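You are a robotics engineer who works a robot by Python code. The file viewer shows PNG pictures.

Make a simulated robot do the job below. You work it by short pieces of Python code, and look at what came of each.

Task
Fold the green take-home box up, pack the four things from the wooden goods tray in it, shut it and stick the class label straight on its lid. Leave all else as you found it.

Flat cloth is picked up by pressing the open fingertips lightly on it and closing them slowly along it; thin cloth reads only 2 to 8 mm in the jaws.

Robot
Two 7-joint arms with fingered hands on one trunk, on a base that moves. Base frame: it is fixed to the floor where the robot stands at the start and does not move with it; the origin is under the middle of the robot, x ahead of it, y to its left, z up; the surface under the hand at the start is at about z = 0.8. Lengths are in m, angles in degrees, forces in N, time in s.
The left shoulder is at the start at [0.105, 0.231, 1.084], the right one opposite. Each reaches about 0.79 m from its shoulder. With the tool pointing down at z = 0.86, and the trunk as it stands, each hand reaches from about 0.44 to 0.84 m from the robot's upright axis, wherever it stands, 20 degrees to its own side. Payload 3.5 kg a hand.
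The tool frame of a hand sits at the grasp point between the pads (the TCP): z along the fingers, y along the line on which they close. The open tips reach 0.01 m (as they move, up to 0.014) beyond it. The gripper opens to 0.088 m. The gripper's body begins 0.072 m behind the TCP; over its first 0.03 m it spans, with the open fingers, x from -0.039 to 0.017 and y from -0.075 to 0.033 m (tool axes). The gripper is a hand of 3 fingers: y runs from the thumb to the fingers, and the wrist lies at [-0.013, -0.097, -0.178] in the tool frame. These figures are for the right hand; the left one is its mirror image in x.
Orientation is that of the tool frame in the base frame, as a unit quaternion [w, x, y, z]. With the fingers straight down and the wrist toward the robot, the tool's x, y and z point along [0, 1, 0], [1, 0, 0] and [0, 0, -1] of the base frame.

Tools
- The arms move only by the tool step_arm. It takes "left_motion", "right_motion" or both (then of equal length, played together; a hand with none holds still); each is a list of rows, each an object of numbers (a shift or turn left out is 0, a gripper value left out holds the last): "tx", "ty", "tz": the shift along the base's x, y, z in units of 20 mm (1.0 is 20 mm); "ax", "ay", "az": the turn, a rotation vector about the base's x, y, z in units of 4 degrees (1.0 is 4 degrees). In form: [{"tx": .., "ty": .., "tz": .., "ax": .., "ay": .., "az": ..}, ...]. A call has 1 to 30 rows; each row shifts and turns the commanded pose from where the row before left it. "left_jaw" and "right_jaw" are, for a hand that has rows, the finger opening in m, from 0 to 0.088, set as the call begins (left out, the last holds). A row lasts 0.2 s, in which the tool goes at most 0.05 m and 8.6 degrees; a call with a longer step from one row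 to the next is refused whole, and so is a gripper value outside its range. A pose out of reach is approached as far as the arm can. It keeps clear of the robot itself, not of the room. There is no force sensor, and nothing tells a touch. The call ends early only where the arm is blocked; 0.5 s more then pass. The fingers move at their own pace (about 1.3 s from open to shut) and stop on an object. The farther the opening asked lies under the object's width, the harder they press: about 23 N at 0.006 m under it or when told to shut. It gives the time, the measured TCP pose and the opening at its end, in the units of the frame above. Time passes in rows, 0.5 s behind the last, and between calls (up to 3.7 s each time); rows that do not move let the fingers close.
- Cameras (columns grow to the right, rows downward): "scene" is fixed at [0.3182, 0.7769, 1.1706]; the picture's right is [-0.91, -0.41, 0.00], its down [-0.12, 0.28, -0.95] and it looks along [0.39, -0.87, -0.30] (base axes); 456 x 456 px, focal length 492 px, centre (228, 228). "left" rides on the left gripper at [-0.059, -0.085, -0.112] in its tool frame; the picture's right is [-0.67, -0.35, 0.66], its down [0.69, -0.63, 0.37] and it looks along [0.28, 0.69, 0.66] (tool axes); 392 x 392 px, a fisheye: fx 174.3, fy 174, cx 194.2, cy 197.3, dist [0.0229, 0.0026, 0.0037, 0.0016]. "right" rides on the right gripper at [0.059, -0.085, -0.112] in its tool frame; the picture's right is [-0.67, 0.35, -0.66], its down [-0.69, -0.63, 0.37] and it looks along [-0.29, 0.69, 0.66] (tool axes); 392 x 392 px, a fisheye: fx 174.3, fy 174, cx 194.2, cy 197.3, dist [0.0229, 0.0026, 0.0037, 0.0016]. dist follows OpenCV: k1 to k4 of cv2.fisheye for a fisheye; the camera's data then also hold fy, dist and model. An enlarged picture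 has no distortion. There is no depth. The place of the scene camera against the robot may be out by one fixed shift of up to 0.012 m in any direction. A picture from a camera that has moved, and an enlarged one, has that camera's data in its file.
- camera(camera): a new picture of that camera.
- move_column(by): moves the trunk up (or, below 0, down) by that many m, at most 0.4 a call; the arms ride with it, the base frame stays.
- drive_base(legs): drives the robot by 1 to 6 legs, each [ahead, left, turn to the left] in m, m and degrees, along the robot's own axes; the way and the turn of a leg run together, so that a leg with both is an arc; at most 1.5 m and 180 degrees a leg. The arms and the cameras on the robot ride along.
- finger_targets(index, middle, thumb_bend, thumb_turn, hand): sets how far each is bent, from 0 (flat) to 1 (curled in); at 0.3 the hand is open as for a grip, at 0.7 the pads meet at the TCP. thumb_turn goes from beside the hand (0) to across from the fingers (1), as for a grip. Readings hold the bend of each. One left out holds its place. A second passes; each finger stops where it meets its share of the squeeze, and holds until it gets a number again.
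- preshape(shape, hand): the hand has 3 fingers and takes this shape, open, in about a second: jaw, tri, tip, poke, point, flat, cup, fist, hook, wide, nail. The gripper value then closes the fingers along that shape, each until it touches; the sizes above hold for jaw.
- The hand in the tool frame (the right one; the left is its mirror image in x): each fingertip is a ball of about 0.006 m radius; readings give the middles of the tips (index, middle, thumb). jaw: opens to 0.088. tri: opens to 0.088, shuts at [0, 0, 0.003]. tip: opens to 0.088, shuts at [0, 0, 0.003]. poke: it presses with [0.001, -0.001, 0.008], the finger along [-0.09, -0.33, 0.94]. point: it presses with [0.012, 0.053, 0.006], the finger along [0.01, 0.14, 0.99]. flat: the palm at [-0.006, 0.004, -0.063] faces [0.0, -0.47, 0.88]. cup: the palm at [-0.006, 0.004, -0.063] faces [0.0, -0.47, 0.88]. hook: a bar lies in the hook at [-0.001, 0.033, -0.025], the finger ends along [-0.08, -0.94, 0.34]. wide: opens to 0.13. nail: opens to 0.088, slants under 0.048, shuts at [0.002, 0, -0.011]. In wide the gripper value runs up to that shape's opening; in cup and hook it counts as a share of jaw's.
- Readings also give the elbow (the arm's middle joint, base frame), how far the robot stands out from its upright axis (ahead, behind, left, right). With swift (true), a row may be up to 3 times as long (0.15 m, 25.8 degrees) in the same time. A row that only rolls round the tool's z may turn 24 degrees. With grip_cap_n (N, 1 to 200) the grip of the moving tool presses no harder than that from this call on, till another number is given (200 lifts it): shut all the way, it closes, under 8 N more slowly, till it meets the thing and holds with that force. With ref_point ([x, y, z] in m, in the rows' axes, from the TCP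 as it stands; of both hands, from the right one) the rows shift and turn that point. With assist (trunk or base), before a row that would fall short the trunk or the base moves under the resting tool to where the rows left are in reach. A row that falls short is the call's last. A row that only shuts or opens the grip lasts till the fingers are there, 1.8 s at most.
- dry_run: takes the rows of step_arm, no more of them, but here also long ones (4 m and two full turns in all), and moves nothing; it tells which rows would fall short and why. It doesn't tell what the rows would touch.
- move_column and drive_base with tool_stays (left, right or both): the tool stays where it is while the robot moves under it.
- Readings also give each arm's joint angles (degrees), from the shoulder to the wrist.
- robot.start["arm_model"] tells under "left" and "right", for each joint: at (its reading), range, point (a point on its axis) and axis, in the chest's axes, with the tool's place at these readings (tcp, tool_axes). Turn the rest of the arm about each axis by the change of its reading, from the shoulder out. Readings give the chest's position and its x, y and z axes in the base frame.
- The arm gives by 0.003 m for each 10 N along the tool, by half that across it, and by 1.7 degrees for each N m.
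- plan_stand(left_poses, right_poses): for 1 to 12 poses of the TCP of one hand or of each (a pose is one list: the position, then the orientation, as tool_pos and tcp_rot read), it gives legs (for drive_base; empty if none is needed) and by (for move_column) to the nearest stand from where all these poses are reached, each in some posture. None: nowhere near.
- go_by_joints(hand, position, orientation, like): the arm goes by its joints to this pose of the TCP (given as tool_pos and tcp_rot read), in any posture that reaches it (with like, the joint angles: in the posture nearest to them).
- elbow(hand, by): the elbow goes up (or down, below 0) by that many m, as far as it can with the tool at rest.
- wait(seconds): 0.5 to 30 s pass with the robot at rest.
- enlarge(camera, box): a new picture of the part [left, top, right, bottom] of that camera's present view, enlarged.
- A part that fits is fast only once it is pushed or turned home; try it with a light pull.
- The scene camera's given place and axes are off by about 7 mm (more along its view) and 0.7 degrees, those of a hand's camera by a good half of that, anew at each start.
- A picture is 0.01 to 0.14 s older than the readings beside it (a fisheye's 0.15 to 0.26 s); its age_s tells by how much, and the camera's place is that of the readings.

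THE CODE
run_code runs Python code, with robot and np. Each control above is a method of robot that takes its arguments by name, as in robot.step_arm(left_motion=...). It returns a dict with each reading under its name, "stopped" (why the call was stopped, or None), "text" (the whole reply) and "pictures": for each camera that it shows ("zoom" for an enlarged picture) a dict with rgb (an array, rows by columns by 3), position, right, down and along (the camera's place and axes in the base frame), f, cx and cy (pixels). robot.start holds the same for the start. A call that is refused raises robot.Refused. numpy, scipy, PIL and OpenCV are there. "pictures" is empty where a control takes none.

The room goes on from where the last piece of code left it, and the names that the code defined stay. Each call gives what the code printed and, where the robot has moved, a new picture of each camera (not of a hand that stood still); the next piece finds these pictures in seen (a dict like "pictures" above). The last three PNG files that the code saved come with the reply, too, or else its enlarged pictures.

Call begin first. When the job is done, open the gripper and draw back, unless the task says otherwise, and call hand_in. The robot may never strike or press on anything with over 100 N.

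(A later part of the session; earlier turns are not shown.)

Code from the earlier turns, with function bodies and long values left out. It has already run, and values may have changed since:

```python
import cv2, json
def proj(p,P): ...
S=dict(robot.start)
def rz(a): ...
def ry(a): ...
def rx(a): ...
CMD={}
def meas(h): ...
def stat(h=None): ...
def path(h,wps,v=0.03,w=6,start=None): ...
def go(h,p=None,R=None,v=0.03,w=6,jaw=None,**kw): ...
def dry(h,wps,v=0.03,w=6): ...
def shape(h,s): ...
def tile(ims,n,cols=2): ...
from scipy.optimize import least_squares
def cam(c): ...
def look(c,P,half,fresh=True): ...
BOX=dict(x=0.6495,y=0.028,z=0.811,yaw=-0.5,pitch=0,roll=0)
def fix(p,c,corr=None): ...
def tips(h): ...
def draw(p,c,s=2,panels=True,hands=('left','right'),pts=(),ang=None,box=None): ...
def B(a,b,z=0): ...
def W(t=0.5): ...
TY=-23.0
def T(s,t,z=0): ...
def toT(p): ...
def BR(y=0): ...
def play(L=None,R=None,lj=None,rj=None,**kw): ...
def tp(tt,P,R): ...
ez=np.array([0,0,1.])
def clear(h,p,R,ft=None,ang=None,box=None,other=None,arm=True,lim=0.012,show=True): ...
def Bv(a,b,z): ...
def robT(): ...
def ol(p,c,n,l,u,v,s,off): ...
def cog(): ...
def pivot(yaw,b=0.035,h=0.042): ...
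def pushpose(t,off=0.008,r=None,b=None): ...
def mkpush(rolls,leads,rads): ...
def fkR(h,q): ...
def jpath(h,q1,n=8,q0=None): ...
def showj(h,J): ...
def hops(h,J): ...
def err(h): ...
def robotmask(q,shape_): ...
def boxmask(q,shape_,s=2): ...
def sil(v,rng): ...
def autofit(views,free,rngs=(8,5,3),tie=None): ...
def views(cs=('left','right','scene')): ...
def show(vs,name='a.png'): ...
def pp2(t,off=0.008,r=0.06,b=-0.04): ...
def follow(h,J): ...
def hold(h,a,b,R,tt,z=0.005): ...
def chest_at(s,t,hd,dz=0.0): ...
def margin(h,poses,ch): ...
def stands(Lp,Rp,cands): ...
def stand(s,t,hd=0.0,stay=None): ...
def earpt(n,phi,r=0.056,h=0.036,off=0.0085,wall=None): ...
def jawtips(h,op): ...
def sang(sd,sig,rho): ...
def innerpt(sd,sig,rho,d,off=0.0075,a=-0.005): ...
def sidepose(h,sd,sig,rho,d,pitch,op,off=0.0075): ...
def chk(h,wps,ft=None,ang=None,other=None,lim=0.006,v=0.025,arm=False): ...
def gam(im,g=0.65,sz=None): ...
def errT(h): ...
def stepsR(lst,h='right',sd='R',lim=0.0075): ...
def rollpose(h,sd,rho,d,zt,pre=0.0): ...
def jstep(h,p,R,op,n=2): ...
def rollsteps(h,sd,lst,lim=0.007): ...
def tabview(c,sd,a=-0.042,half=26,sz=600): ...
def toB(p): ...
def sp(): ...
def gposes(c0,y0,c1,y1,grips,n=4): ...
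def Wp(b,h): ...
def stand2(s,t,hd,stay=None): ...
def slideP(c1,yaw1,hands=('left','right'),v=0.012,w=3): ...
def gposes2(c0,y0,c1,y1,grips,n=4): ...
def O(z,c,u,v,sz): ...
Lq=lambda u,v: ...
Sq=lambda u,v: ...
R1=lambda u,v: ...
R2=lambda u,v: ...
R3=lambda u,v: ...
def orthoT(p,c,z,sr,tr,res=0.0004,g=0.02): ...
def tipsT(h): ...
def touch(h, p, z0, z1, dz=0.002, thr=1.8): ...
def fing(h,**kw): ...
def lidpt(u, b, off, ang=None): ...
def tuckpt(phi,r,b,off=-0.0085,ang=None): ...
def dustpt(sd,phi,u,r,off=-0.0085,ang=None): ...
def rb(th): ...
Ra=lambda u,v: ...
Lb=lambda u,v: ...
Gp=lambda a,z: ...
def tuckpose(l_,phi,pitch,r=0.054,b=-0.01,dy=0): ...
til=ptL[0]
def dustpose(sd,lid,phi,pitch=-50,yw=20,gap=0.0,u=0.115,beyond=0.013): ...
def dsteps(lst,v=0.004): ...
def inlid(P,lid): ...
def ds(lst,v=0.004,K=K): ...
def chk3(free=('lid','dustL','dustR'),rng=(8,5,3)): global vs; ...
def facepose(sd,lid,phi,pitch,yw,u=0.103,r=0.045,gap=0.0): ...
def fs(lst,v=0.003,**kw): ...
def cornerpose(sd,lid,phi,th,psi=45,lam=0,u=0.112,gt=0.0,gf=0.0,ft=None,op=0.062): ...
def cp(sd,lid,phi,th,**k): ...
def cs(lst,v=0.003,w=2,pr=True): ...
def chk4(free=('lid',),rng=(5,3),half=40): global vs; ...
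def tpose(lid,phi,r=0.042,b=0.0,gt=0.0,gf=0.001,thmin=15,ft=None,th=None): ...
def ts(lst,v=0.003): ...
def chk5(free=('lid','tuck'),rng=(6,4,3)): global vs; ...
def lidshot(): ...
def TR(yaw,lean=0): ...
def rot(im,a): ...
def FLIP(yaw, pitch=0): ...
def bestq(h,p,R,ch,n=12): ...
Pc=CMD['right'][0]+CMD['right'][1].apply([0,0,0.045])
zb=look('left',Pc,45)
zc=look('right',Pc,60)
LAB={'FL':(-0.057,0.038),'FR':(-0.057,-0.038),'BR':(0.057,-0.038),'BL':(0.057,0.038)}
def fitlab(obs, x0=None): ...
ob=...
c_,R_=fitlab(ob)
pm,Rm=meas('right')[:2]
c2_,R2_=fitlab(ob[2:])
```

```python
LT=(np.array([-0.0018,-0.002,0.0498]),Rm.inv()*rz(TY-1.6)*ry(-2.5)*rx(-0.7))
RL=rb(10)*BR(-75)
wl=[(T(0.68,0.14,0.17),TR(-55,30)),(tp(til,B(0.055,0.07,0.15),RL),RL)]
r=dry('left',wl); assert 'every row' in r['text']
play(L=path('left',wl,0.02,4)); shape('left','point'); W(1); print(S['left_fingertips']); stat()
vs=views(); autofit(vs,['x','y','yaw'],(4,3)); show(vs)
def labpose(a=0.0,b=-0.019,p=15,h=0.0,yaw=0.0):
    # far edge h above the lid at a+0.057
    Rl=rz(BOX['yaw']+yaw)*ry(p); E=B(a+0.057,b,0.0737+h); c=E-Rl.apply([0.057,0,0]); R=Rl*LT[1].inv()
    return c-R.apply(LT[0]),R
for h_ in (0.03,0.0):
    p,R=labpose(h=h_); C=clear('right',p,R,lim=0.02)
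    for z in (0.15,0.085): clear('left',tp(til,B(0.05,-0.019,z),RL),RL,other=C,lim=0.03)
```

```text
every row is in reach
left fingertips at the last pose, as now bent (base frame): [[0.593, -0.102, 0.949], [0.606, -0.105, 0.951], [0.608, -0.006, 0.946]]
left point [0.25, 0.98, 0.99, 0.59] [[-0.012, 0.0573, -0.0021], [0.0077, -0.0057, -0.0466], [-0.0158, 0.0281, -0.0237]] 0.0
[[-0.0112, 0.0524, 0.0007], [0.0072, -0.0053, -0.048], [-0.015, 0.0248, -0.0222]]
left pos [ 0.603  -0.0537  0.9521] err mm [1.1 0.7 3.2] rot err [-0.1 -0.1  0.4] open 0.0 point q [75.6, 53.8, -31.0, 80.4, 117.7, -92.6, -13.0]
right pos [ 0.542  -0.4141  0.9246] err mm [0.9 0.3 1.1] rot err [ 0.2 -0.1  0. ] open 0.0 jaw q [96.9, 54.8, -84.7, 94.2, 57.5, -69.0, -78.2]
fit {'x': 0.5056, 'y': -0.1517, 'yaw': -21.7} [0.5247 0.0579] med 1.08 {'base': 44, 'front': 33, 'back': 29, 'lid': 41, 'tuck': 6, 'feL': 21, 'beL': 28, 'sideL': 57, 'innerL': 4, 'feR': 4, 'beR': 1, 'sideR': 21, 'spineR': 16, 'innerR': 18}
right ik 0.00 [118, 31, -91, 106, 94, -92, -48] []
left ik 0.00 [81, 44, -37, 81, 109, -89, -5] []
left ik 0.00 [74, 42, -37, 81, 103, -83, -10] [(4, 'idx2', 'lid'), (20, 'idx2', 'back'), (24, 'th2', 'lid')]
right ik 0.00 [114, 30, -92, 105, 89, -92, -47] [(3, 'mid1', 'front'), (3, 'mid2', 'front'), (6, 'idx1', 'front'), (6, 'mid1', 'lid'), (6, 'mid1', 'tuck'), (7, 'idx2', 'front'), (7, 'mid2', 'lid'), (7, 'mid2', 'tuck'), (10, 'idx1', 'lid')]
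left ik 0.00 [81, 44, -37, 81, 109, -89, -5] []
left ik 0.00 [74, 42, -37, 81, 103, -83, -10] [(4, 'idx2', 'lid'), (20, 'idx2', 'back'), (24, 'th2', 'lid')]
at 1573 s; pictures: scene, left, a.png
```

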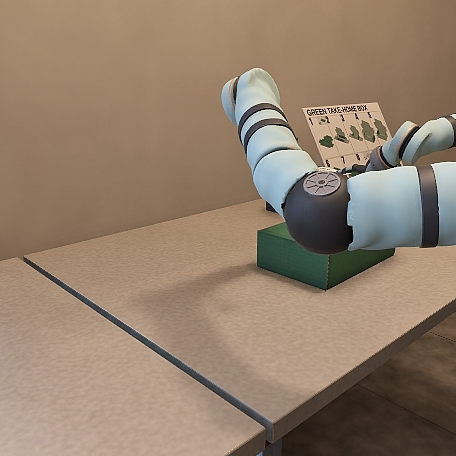

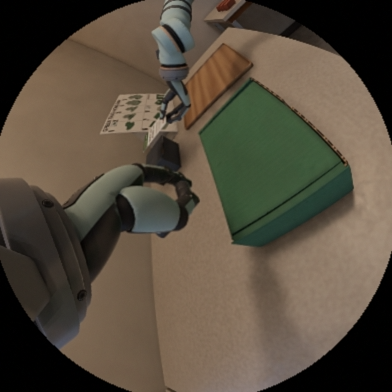

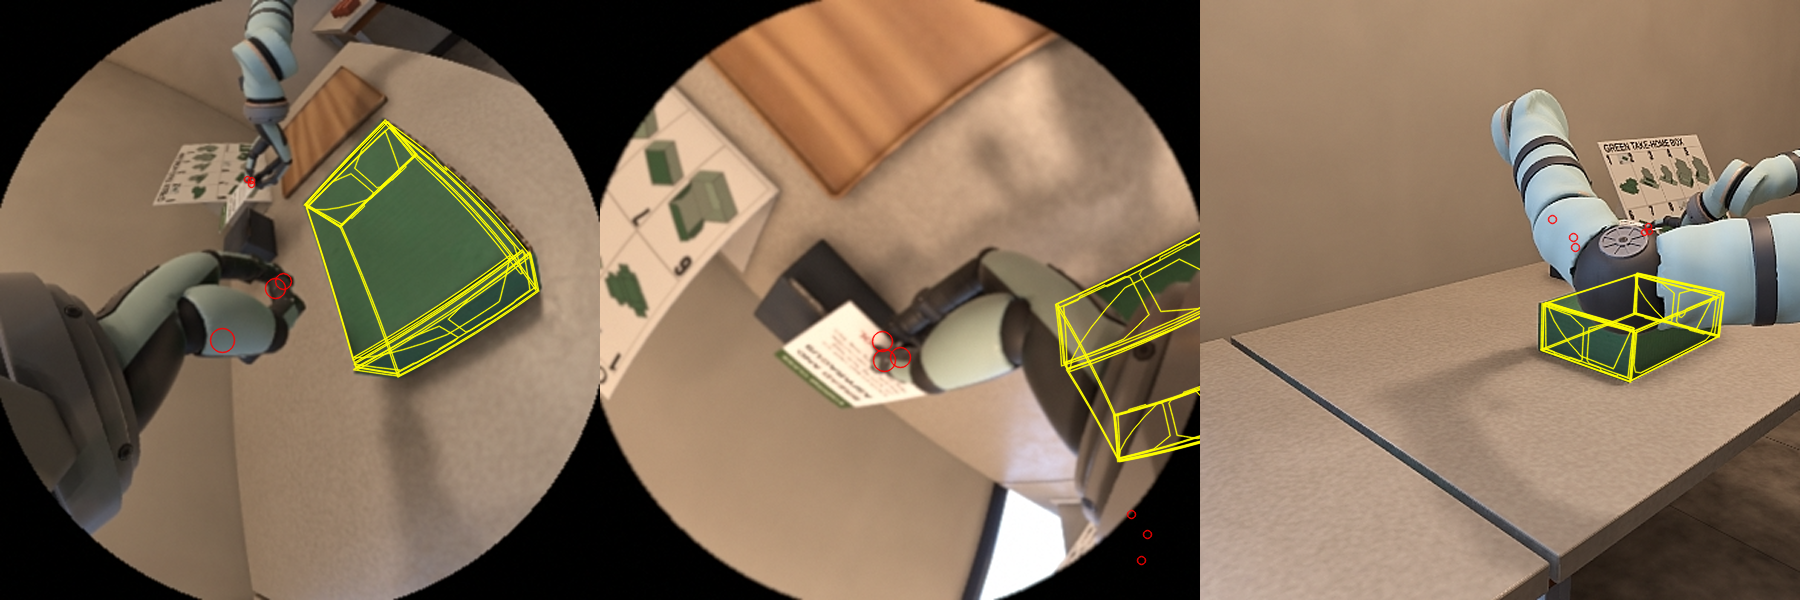

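```python
til=np.array([-0.0116,0.0524,0.0005])
p,R=labpose(p=17,h=0.02)
wr=[(T(0.58,-0.12,0.16),FLIP(-1,8)),(p+[0,0,0.025],R),(p,R)]
r=dry('right',wr); assert 'every row' in r['text']
play(R=path('right',wr,0.012,2)); W(0.5); stat(); print(S['right_fingertips'])
def labpts():
    pm,Rm=meas('right'); c=pm+Rm.apply(LT[0]); return [c+(Rm*LT[1]).apply([*LAB[k],0]) for k in LAB]
def labview(half=75):
    global zb,zc
    zb=look('left',B(0,-0.02,0.08),half); zc=look('right',B(0.02,-0.03,0.08),half)
    tile([draw(dict(z,rgb=gam(z['rgb'],0.8)),c,900/392,panels=['lid','sideL','sideR','front'],pts=labpts()) for z,c in ((zb,'left'),(zc,'right'))],'b.png',2)
labview()
```

```text
every row is in reach
right fingertips at the last pose, as now bent (base frame): [[0.456, -0.161, 0.92], [0.462, -0.147, 0.92], [0.46, -0.157, 0.929]]
left pos [ 0.6036 -0.0532  0.9491] err mm [1.7 1.2 0.2] rot err [-0.3  0.   0.5] open 0.0 point q [75.6, 53.7, -31.0, 80.4, 117.6, -92.5, -13.0]
right pos [ 0.4566 -0.1563  0.9246] err mm [ 0.8 -1.4  1.1] rot err [0.2 0.1 0.2] open 0.0 jaw q [113.9, 31.4, -86.0, 105.4, 94.7, -96.5, -49.3]
[[0.0055, 0.0033, 0.0031], [-0.009, 0.0031, 0.0024], [-0.0003, -0.0061, 0.0018]]
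at 1580 s; pictures: scene, right, b.png
```

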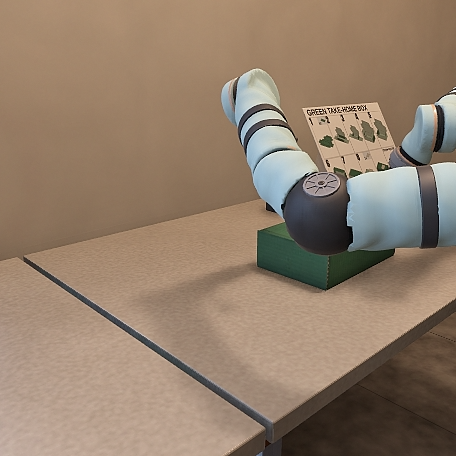

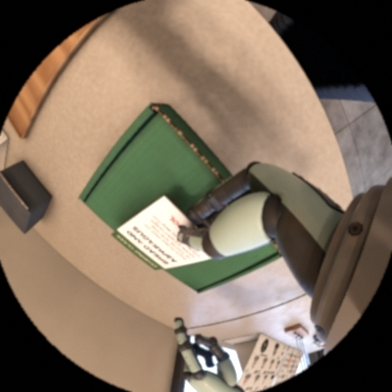

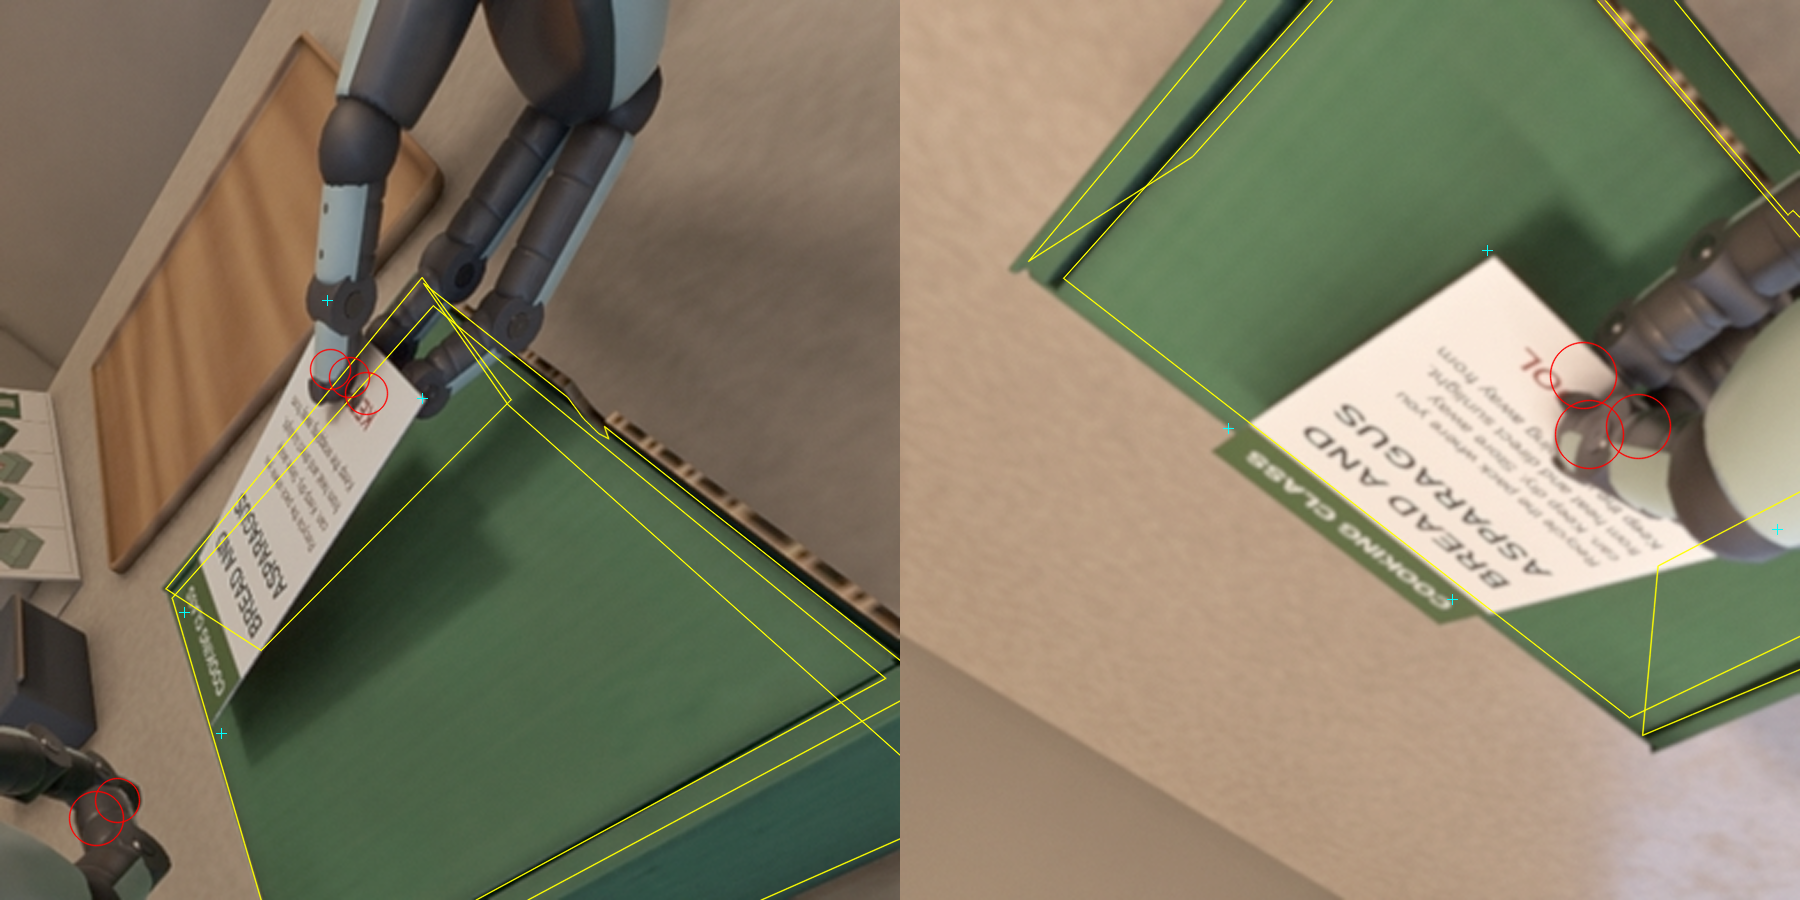

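```python
Pc=B(0,-0.019,0.11)
ob=[('FL',O(zb,'left',424,397,900)),('BL',O(zb,'left',213,722,900)),('FR',O(zc,'right',593,255,900)),('BR',O(zc,'right',313,450,900)),('BL',O(zc,'right',541,624,900))]
c_,R_=fitlab(ob); pm,Rm=meas('right'); print('in tool',np.round(Rm.inv().apply(c_-pm),4),np.round((Rm.inv()*R_).as_matrix(),3)); print(np.round(toB(c_)*1000,1))
c2_,R2_=fitlab(ob[2:]); print('in tool (right only)',np.round(Rm.inv().apply(c2_-pm),4),np.round((Rm.inv()*R2_).as_matrix(),3)); print(np.round(toB(c2_)*1000,1))
fl=cam('left'); fr=cam('right')
def orthoB(p,c,z,res=0.00035,ar=(-0.1,0.1),br=(-0.14,0.14)):
    q=fix(p,c); aa=np.arange(ar[1],ar[0],-res); bb=np.arange(br[1],br[0],-res); BB,AA=np.meshgrid(bb,aa)
    P=B(0,0,0)+AA[...,None]*Bv(1,0,0)+BB[...,None]*Bv(0,1,0)+(z(AA) if callable(z) else z+0*AA)[...,None]*ez
    uv=np.nan_to_num(proj(q,P),nan=-10).astype(np.float32); im=cv2.remap(np.ascontiguousarray(gam(p['rgb'],0.8)),uv[...,0],uv[...,1],cv2.INTER_CUBIC)
    def px(a,b): return (int(round((br[1]-b)/res)),int(round((ar[1]-a)/res)))
    cv2.rectangle(im,px(0.080,0.123),px(-0.080,-0.123),(255,255,0),1); cv2.rectangle(im,px(0.057,0.019),px(-0.057,-0.057),(0,255,255),1)
    return im
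zl5=look('left',B(0,0,0.074),120); zr5=look('right',B(0,0,0.074),115)
tile([orthoB(zl5,'left',0.074),orthoB(zr5,'right',0.074)],'b.png',2)
```

```text
[0.5285 0.0385 0.1153] [ 0.96 14.29 -1.04] [ 0.4 -1.  -1.8  2.1  0.2  0.1 -0.6 -0.4  0.4 -1.4]
in tool [-0.0022 -0.0056  0.0481] [[ 0.021 -0.999 -0.033]
 [-0.093  0.031 -0.995]
 [ 0.995  0.024 -0.092]]
[  3.4 -19.4 115.3]
[0.5298 0.0392 0.1147] [ 1.31 13.9   0.45] [ 0. -0. -0.  0.  0. -0.]
in tool (right only) [-0.0027 -0.0055  0.0496] [[ 0.015 -1.    -0.008]
 [-0.099  0.007 -0.995]
 [ 0.995  0.016 -0.099]]
[  4.7 -18.8 114.7]
at 1580 s; pictures: b.png
```

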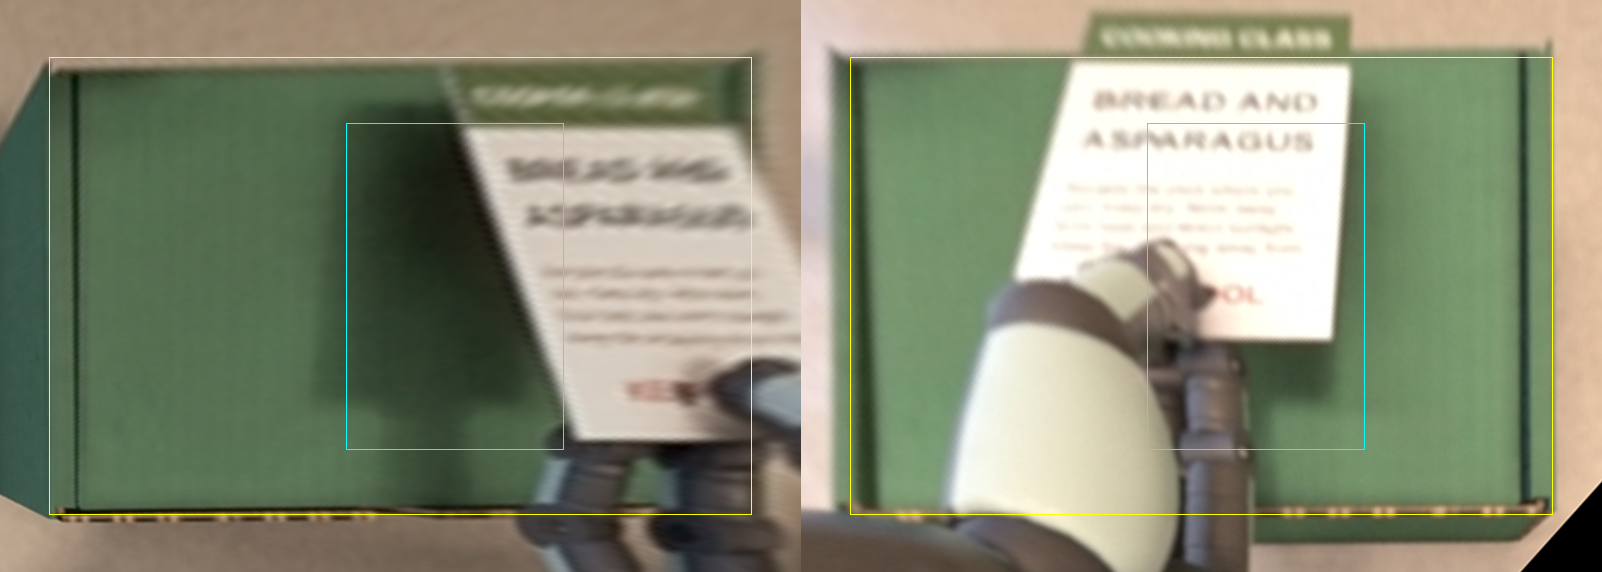

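```python
LT=(np.array([-0.0024,-0.0055,0.0488]),Rm.inv()*rz(TY+1.0)*ry(14.1)*rx(-0.3))
p,R=labpose(p=15,h=0.003,yaw=0.3); clear('right',p,R,lim=0.012)
go('right',p,R,v=0.003,w=1); W(0.5); print(errT('right'),S['right_fingertips'])
zl5=look('left',B(0,0,0.074),120); zr5=look('right',B(0,0,0.074),115)
tile([orthoB(zl5,'left',0.074),orthoB(zr5,'right',0.074)],'c.png',2)
labview(60)
```

```text
right ik 0.00 [111, 31, -87, 105, 92, -95, -50] [(6, 'mid1', 'front'), (7, 'mid2', 'front'), (10, 'idx1', 'front'), (10, 'mid1', 'lid'), (10, 'mid1', 'tuck'), (11, 'idx2', 'front'), (11, 'mid2', 'lid'), (11, 'mid2', 'tuck')]
[ 1.3 -1.2  1.1] [[0.006, 0.0021, 0.0028], [-0.0091, 0.0034, 0.0035], [0.001, -0.007, 0.0016]]
at 1582 s; pictures: scene, right, c.png, b.png
```

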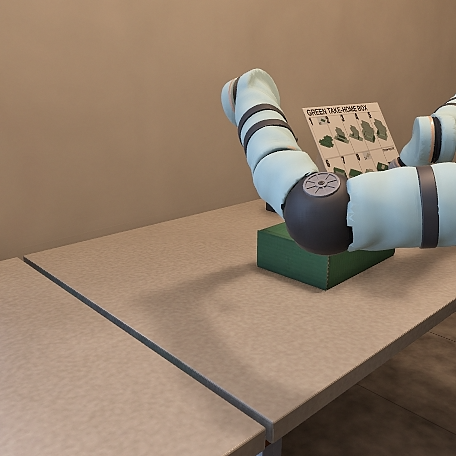

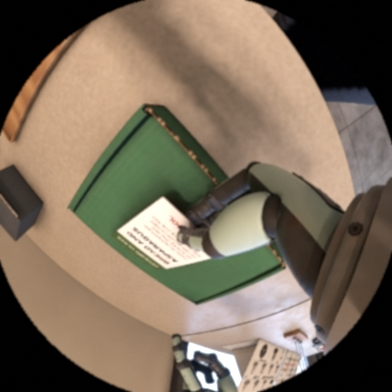

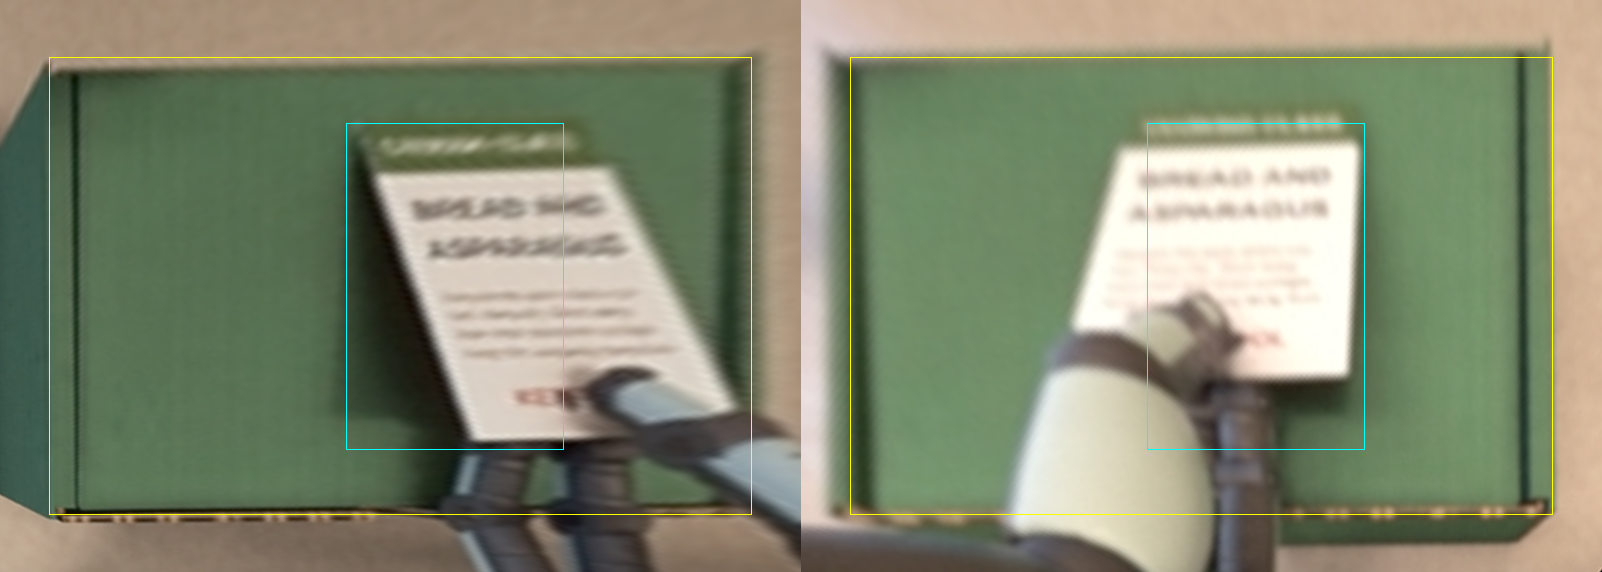

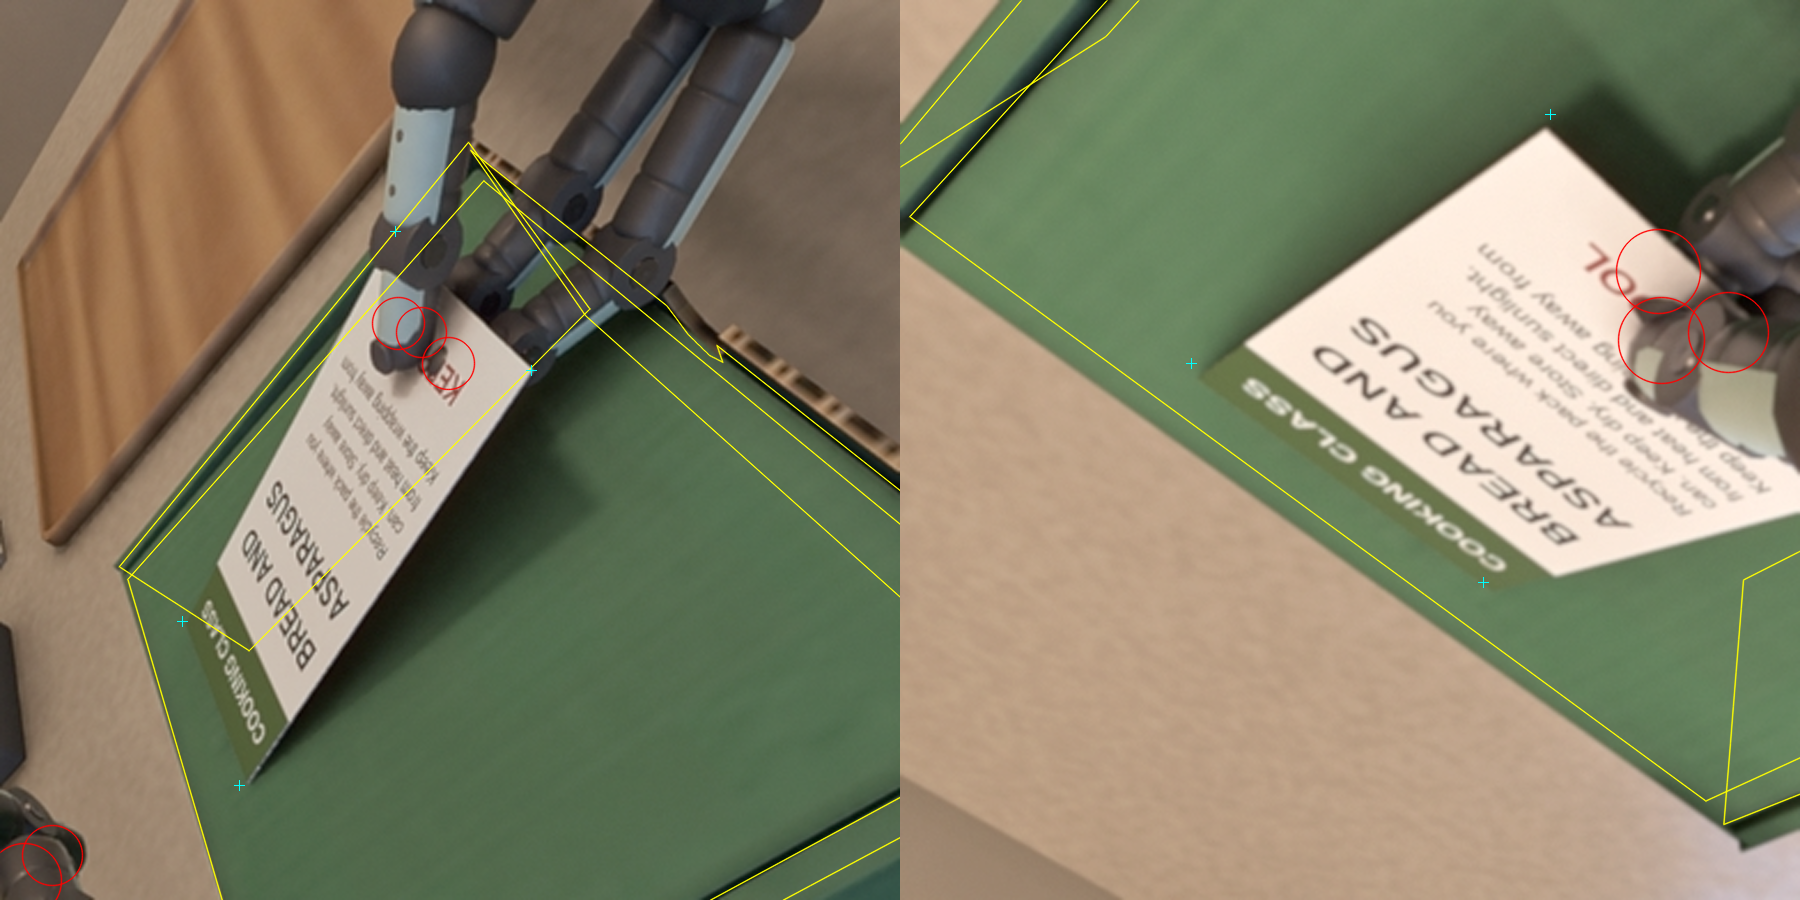

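```python
p,R=labpose(a=-0.002,p=15,h=-0.001,yaw=-0.2); clear('right',p,R,lim=0.008)
go('right',p+[0,0,0.003],R,v=0.002,w=1); go('right',p,R,v=0.001,w=1)
C=clear('right',p,R,show=False)
Pp=B(0.047,-0.019,0.0)
wl=[(tp(til,Pp+[0,0,0.125],RL),RL),(tp(til,Pp+[0,0,0.094],RL),RL)]
for w_ in wl: clear('left',*w_,other=C,lim=0.03)
play(L=path('left',wl[:1],0.012,2)); play(L=path('left',wl[1:],0.005,2)); W(0.5)
print(errT('left'),np.round(toB(tips('left')[0])*1000,1),errT('right'))
zl5=look('left',B(0,-0.02,0.074),110); zr5=look('right',B(0,0,0.074),115)
tile([orthoB(zl5,'left',0.074),orthoB(zr5,'right',0.074)],'c.png',2)
zb=look('left',B(0.03,-0.02,0.08),50); zc=look('right',B(0.05,-0.02,0.08),35)
tile([draw(dict(z,rgb=gam(z['rgb'],0.8)),c,800/392,panels=False) for z,c in ((zb,'left'),(zc,'right'))],'b.png',2)
```

```text
right ik 0.00 [111, 30, -87, 105, 91, -95, -49] [(3, 'mid1', 'front'), (4, 'mid2', 'front'), (7, 'idx1', 'front'), (7, 'idx2', 'front'), (7, 'mid1', 'lid'), (7, 'mid1', 'tuck')]
left ik 0.00 [78, 44, -38, 83, 107, -86, -6] []
left ik 0.00 [74, 43, -37, 83, 103, -84, -8] [(13, 'idx2', 'lid'), (28, 'idx2', 'back')]
[ 0.4 -0.3  2.1] [ 48.2 -19.2  96.2] [-0.1  0.1  2.2]
at 1588 s; pictures: scene, right, left, c.png, b.png
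```

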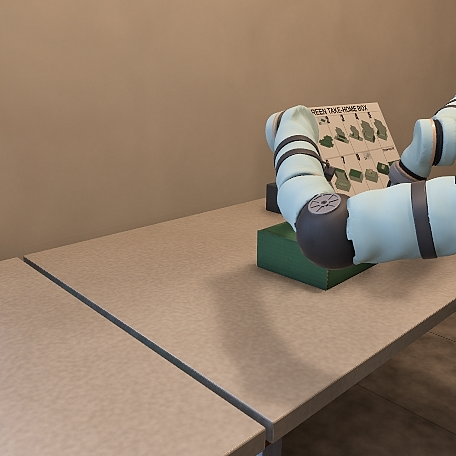

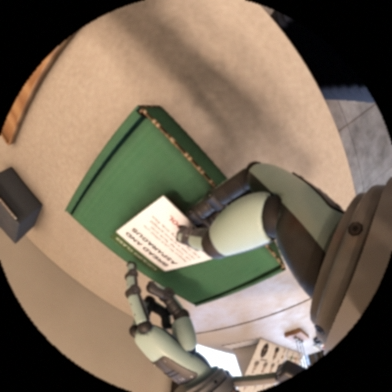

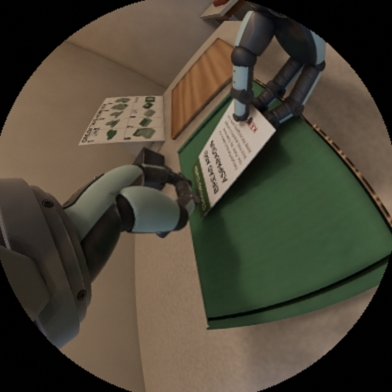

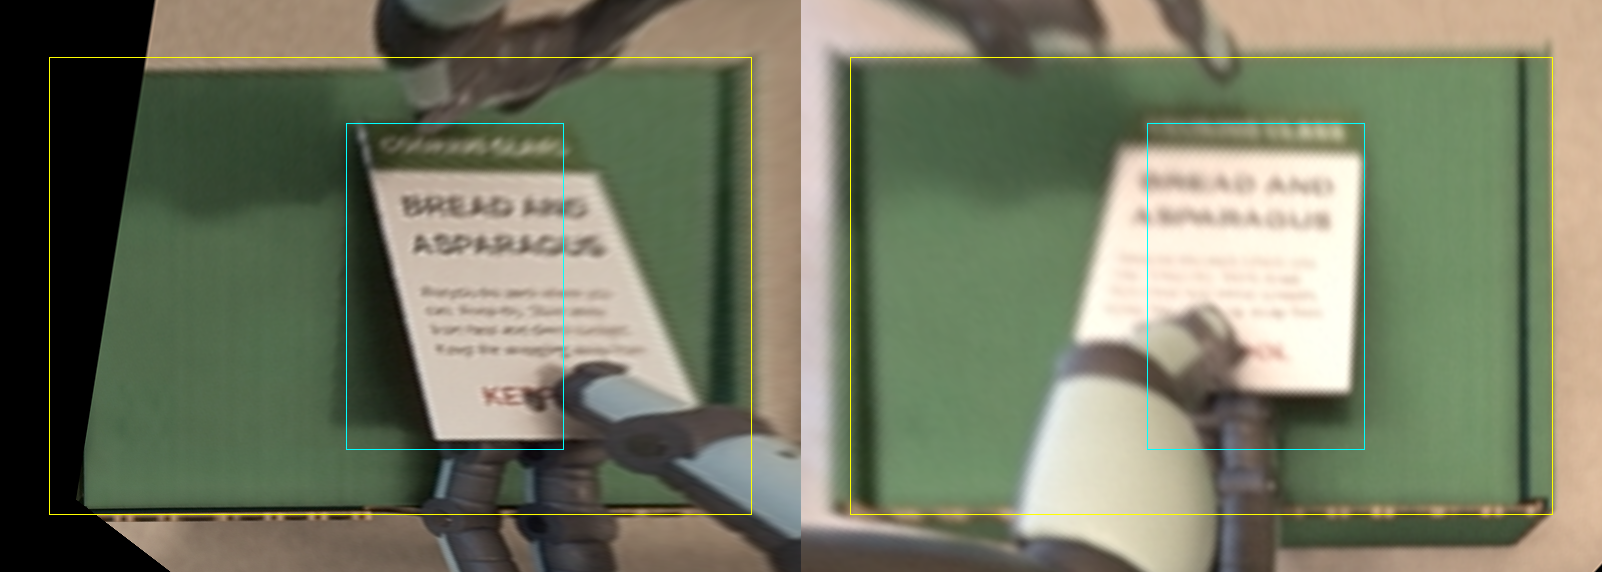

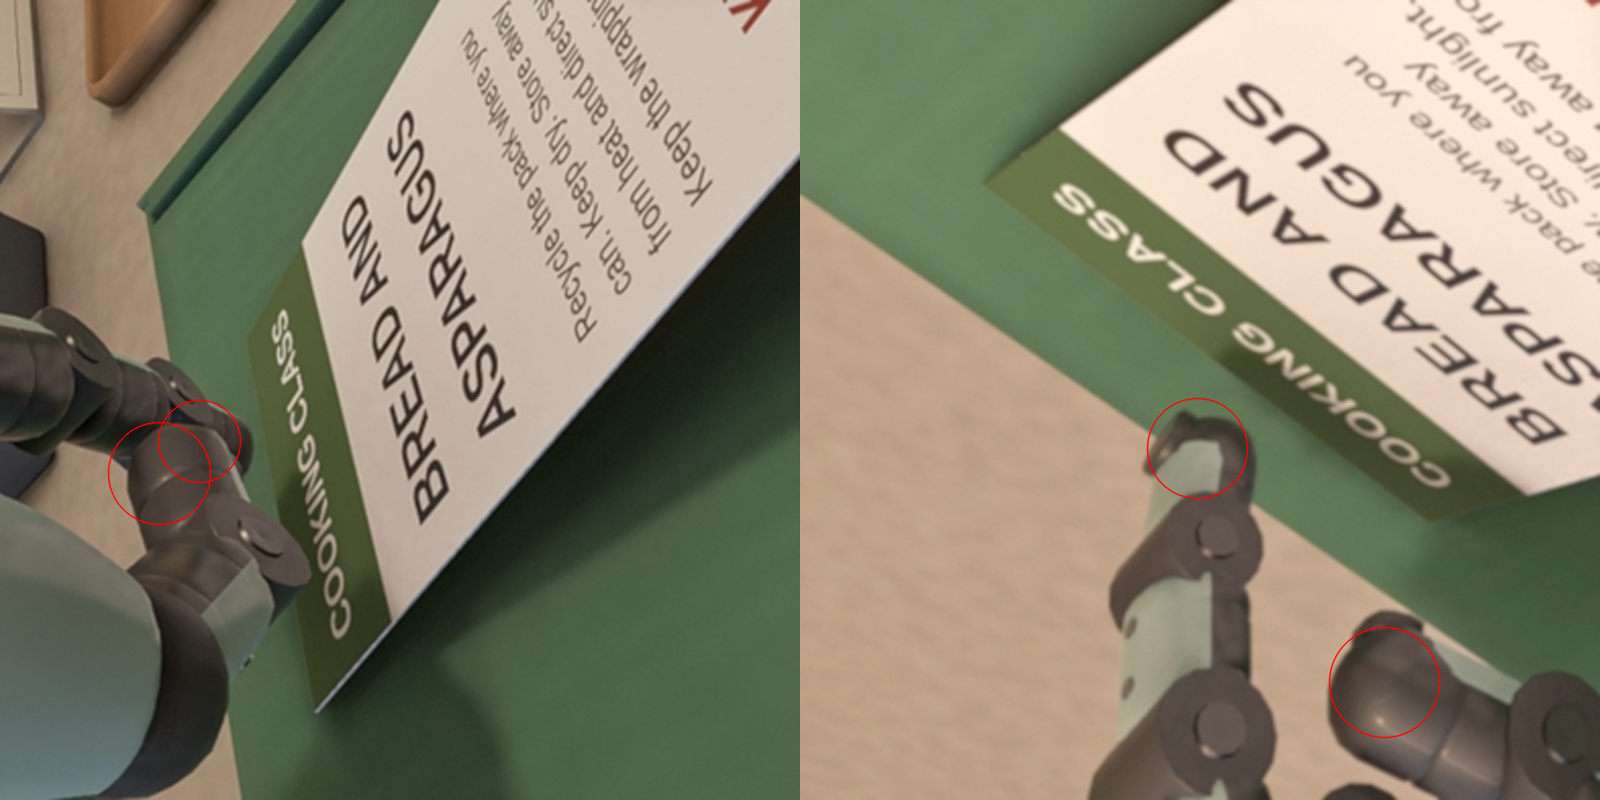

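```python
p,R=labpose(a=-0.0045,b=-0.018,p=15,h=-0.0015,yaw=0.45)
go('right',p+[0,0,0.002],R,v=0.001,w=0.5); go('right',p,R,v=0.001,w=1); W(0.5); print(errT('right'))
zl5=look('left',B(0,-0.02,0.074),110); zr5=look('right',B(0,0,0.074),115)
tile([orthoB(zl5,'left',0.074),orthoB(zr5,'right',0.074)],'c.png',2)
zb=look('left',B(0.03,-0.02,0.08),50); zc=look('right',B(0.05,-0.02,0.08),35)
tile([draw(dict(z,rgb=gam(z['rgb'],0.8)),c,800/392,panels=False) for z,c in ((zb,'left'),(zc,'right'))],'b.png',2)
```

```text
[-0.8 -0.7  1.9]
at 1590 s; pictures: scene, c.png, b.png
```

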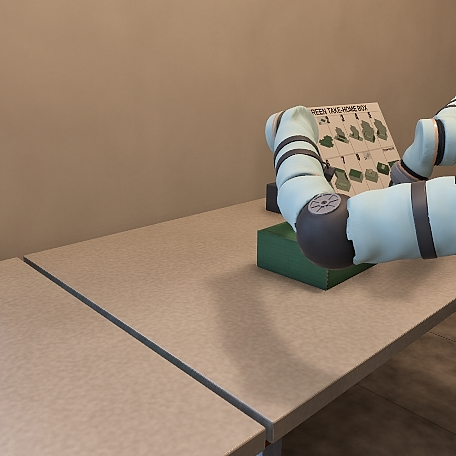

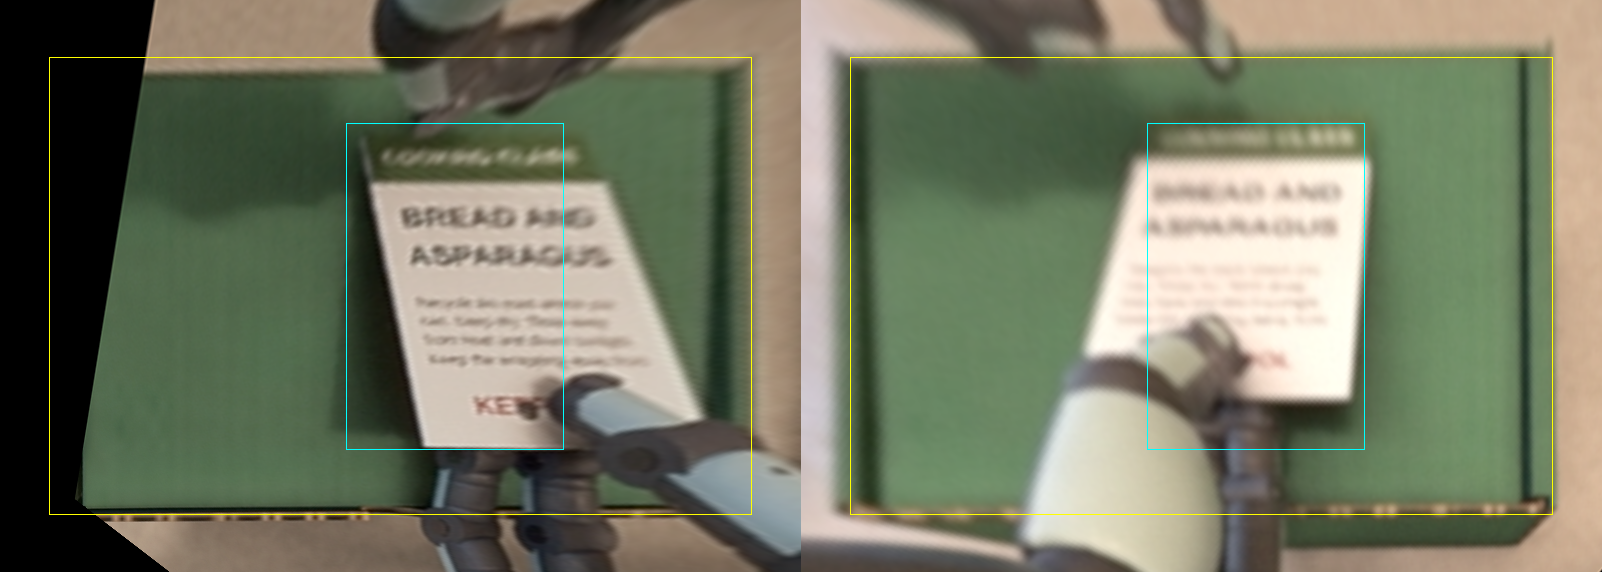

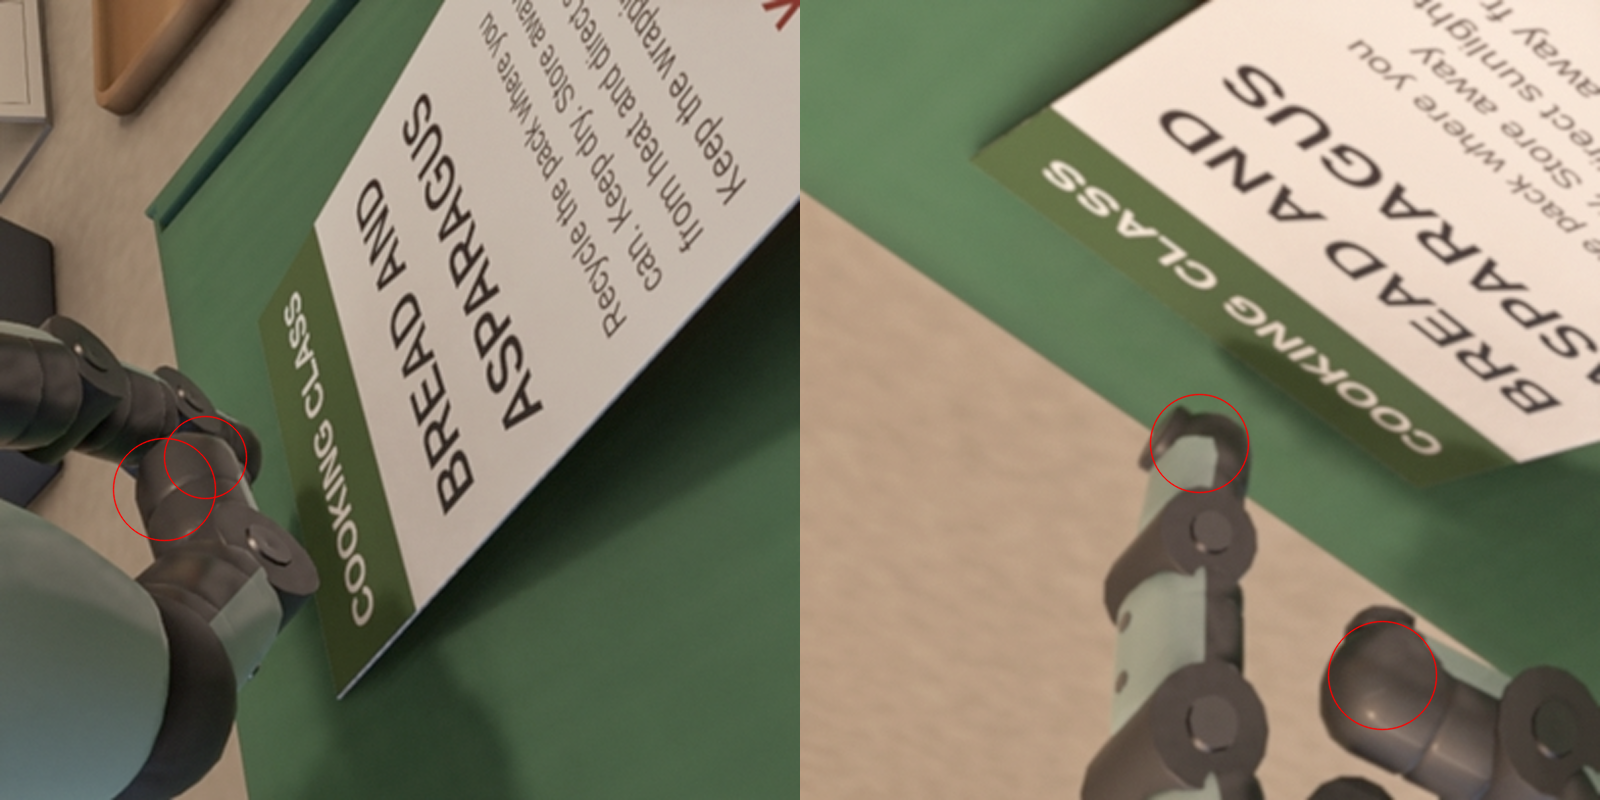

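```python
from scipy.ndimage import map_coordinates, gaussian_filter
def edgepts(z,c,segs,rng=14,chan=lambda im:im[...,0],sign=-1,minstep=25):
    q=fix(z,c); I=gaussian_filter(chan(z['rgb'].astype(float)),0.8); out=[]
    for k,(P,N) in enumerate(segs):
        u=proj(q,P); u2=proj(q,P+N*0.001); tg=np.gradient(u,axis=0); n=np.stack([-tg[:,1],tg[:,0]],1); n/=np.linalg.norm(n,axis=1)[:,None]; n*=np.sign(np.sum(n*(u2-u),1))[:,None]
        for i in range(len(P)):
            d=np.arange(-rng,rng+.01,0.25); pts=u[i]+d[:,None]*n[i]
            if pts.min()<1 or pts.max()>I.shape[0]-2: continue
            pr=map_coordinates(I,[pts[:,1],pts[:,0]],order=1); g=sign*np.gradient(pr); j=int(np.argmax(g))
            if 8<j<len(d)-9 and sign*(pr[j+8]-pr[j-8])>minstep: out.append((k,i,pts[j],n[i],pr[j-8],pr[j+8]))
    return q,out
HD=0.0425
def labsegs(c_,R_,hd=HD):
    s=np.linspace(0.06,0.94,22)[:,None]; K=np.array([[-0.057,0.038,0],[hd,0.038,0],[hd,-0.038,0],[-0.057,-0.038,0]]); Ns=[[0,1,0],[1,0,0],[0,-1,0],[-1,0,0]]
    return [(c_+R_.apply(K[i]+s*(K[(i+1)%4]-K[i])),R_.apply(Ns[i])) for i in range(4)]
def fitlab2(zs_,x0,free=(0,1,2,3,4,5,6),rngs=(14,7,5)):
    x=np.array(x0,float)
    def pose(x): return B(*(x[:3]/1000)),rz(BOX['yaw']+x[3])*ry(x[4])*rx(x[5]),x[6]/1000
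    for rng in rngs:
        E=[edgepts(z,c,labsegs(*pose(x)),rng) for z,c in zs_]
        E=[(q,[e for e in o if e[4]>0.8*np.percentile([e[4] for e in o],60)]) for q,o in E]
        def res(y):
            xx=x.copy(); xx[list(free)]=y; sg=labsegs(*pose(xx))
            return np.concatenate([np.sum((proj(q,np.array([sg[e[0]][0][e[1]] for e in o]))-np.array([e[2] for e in o]))*np.array([e[3] for e in o]),1) for q,o in E])
        s=least_squares(res,x[list(free)],loss='cauchy',f_scale=0.6); x[list(free)]=s.x
    print(np.round(x,2),'med',round(np.median(abs(s.fun)),2),[[sum(e[0]==k for e in o) for k in range(4)] for q,o in E]); return x
za=look('left',B(0.0,-0.019,0.088),62); zb=look('right',B(0.0,-0.019,0.088),58)
x0=[-3,-19,88,0,14,0,42.5]
xb=fitlab2([(za,'left'),(zb,'right')],x0,free=(0,1,2,3,4,5))
xl=fitlab2([(za,'left')],xb,rngs=(7,5)); xr=fitlab2([(zb,'right')],xb,rngs=(7,5))
def showlab(x,zs_):
    sg=labsegs(B(*(x[:3]/1000)),rz(BOX['yaw']+x[3])*ry(x[4])*rx(x[5]),x[6]/1000)
    tile([draw(z,c,2,panels=False,hands=(),pts=np.concatenate([s[0][::3] for s in sg])) for z,c in zs_],'b.png',2)
showlab(xb,[(za,'left'),(zb,'right')])
```

```text
[ -4.33 -20.38  89.63  -1.04  13.15  -0.26  42.5 ] med 0.24 [[21, 0, 20, 0], [13, 22, 21, 0]]
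Traceback (most recent call last):
  File "code273", line 30, in <module>
    xl=fitlab2([(za,'left')],xb,rngs=(7,5)); xr=fitlab2([(zb,'right')],xb,rngs=(7,5))
  File "code273", line 25, in fitlab2
    s=least_squares(res,x[list(free)],loss='cauchy',f_scale=0.6); x[list(free)]=s.x
  File "code273", line 24, in res
    return np.concatenate([np.sum((proj(q,np.array([sg[e[0]][0][e[1]] for e in o]))-np.array([e[2] for e in o]))*np.array([e[3] for e in o]),1) for q,o in E])
                                   ~~~~^^^^^^^^^^^^^^^^^^^^^^^^^^^^^^^^^^^^^^^^^^^^
  File "code3", line 4, in proj
    P=np.asarray(P,float); d=P-np.asarray(p['position'])
                             ~^~~~~~~~~~~~~~~~~~~~~~~~~~
ValueError: operands could not be broadcast together with shapes (0,) (3,)
at 1590 s; pictures: 2192_zoom.png, 2194_zoom.png
```

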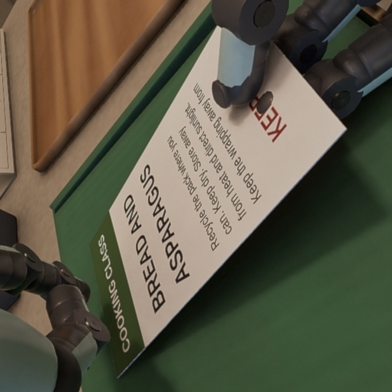

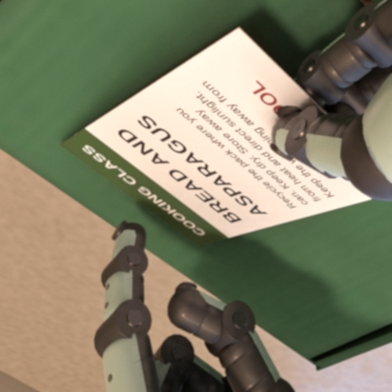

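```python
def fitlab2(zs_,x0,free=(0,1,2,3,4,5),rngs=(14,7,5)):
    x=np.array(x0,float)
    def pose(x): return B(*(x[:3]/1000)),rz(BOX['yaw']+x[3])*ry(x[4])*rx(x[5]),x[6]/1000
    for rng in rngs:
        E=[edgepts(z,c,labsegs(*pose(x)),rng,minstep=30) for z,c in zs_]
        E=[(q,[e for e in o if e[4]>0.72*np.percentile([e[4] for e in o],60)]) for q,o in E]
        def res(y):
            xx=x.copy(); xx[list(free)]=y; sg=labsegs(*pose(xx))
            return np.concatenate([np.sum((proj(q,np.array([sg[e[0]][0][e[1]] for e in o]))-np.array([e[2] for e in o]))*np.array([e[3] for e in o]),1) for q,o in E if o])
        s=least_squares(res,x[list(free)],loss='cauchy',f_scale=0.6); x[list(free)]=s.x
    print(np.round(x,2),'med',round(np.median(abs(s.fun)),2),[[sum(e[0]==k for e in o) for k in range(4)] for q,o in E]); return x
def cornfit(z,c,pts,x0,hd=None):
    K={'FL':[-0.057,0.038],'FR':[-0.057,-0.038],'BL':[0.057,0.038],'BR':[0.057,-0.038]}
    def res(x):
        c_,R_=B(*(x[:3]/1000)),rz(BOX['yaw']+x[3])*ry(x[4])*rx(x[5]); KK=dict(K,HL=[x[6]/1000,0.038],HR=[x[6]/1000,-0.038])
        return np.concatenate([proj(fix(z,c),c_+R_.apply(KK[k]+[0]))-uv for k,uv in pts.items()])
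    s=least_squares(res,x0); print(np.round(s.x,2),np.round(s.fun,1)); return s.x
xl0=cornfit(za,'left',{'FL':(346.5,128),'BL':(118,378),'HL':(145,346),'HR':(107,208),'BR':(89,245)},xb)
xr0=cornfit(zb,'right',{'FR':(240,27),'BR':(62,144),'HR':(85.5,129),'HL':(229,238),'BL':(202,243)},xb)
xl=fitlab2([(za,'left')],xl0,rngs=(7,5)); xr=fitlab2([(zb,'right')],xr0,rngs=(7,5))
def showlab(xs,zs_):
    ims=[]
    for x,(z,c) in zip(xs,zs_):
        sg=labsegs(B(*(x[:3]/1000)),rz(BOX['yaw']+x[3])*ry(x[4])*rx(x[5]),x[6]/1000); ims.append(draw(z,c,2,panels=False,hands=(),pts=np.concatenate([s[0][::3] for s in sg])))
    tile(ims,'b.png',2)
showlab([xl,xr],[(za,'left'),(zb,'right')])
```

```text
[ -1.28 -23.42  86.89  -1.49  13.68  -1.83  33.89] [-0.2 -0.2 -0.6 -0.3  0.9  0.7  1.1  0.8 -1.2 -1. ]
[ -1.75 -20.73  91.47  -0.64  14.07  -1.08  36.54] [ 0.   0.1  0.5 -0.3 -0.6  0.   0.3 -1.  -0.2  1.1]
[ -1.09 -22.98  86.81  -1.25  13.34  -1.2   33.89] med 0.07 [[22, 22, 21, 9]]
[ -1.03 -21.13  91.07  -0.74  14.03  -0.62  36.54] med 0.1 [[19, 22, 22, 8]]
at 1590 s; pictures: b.png
```

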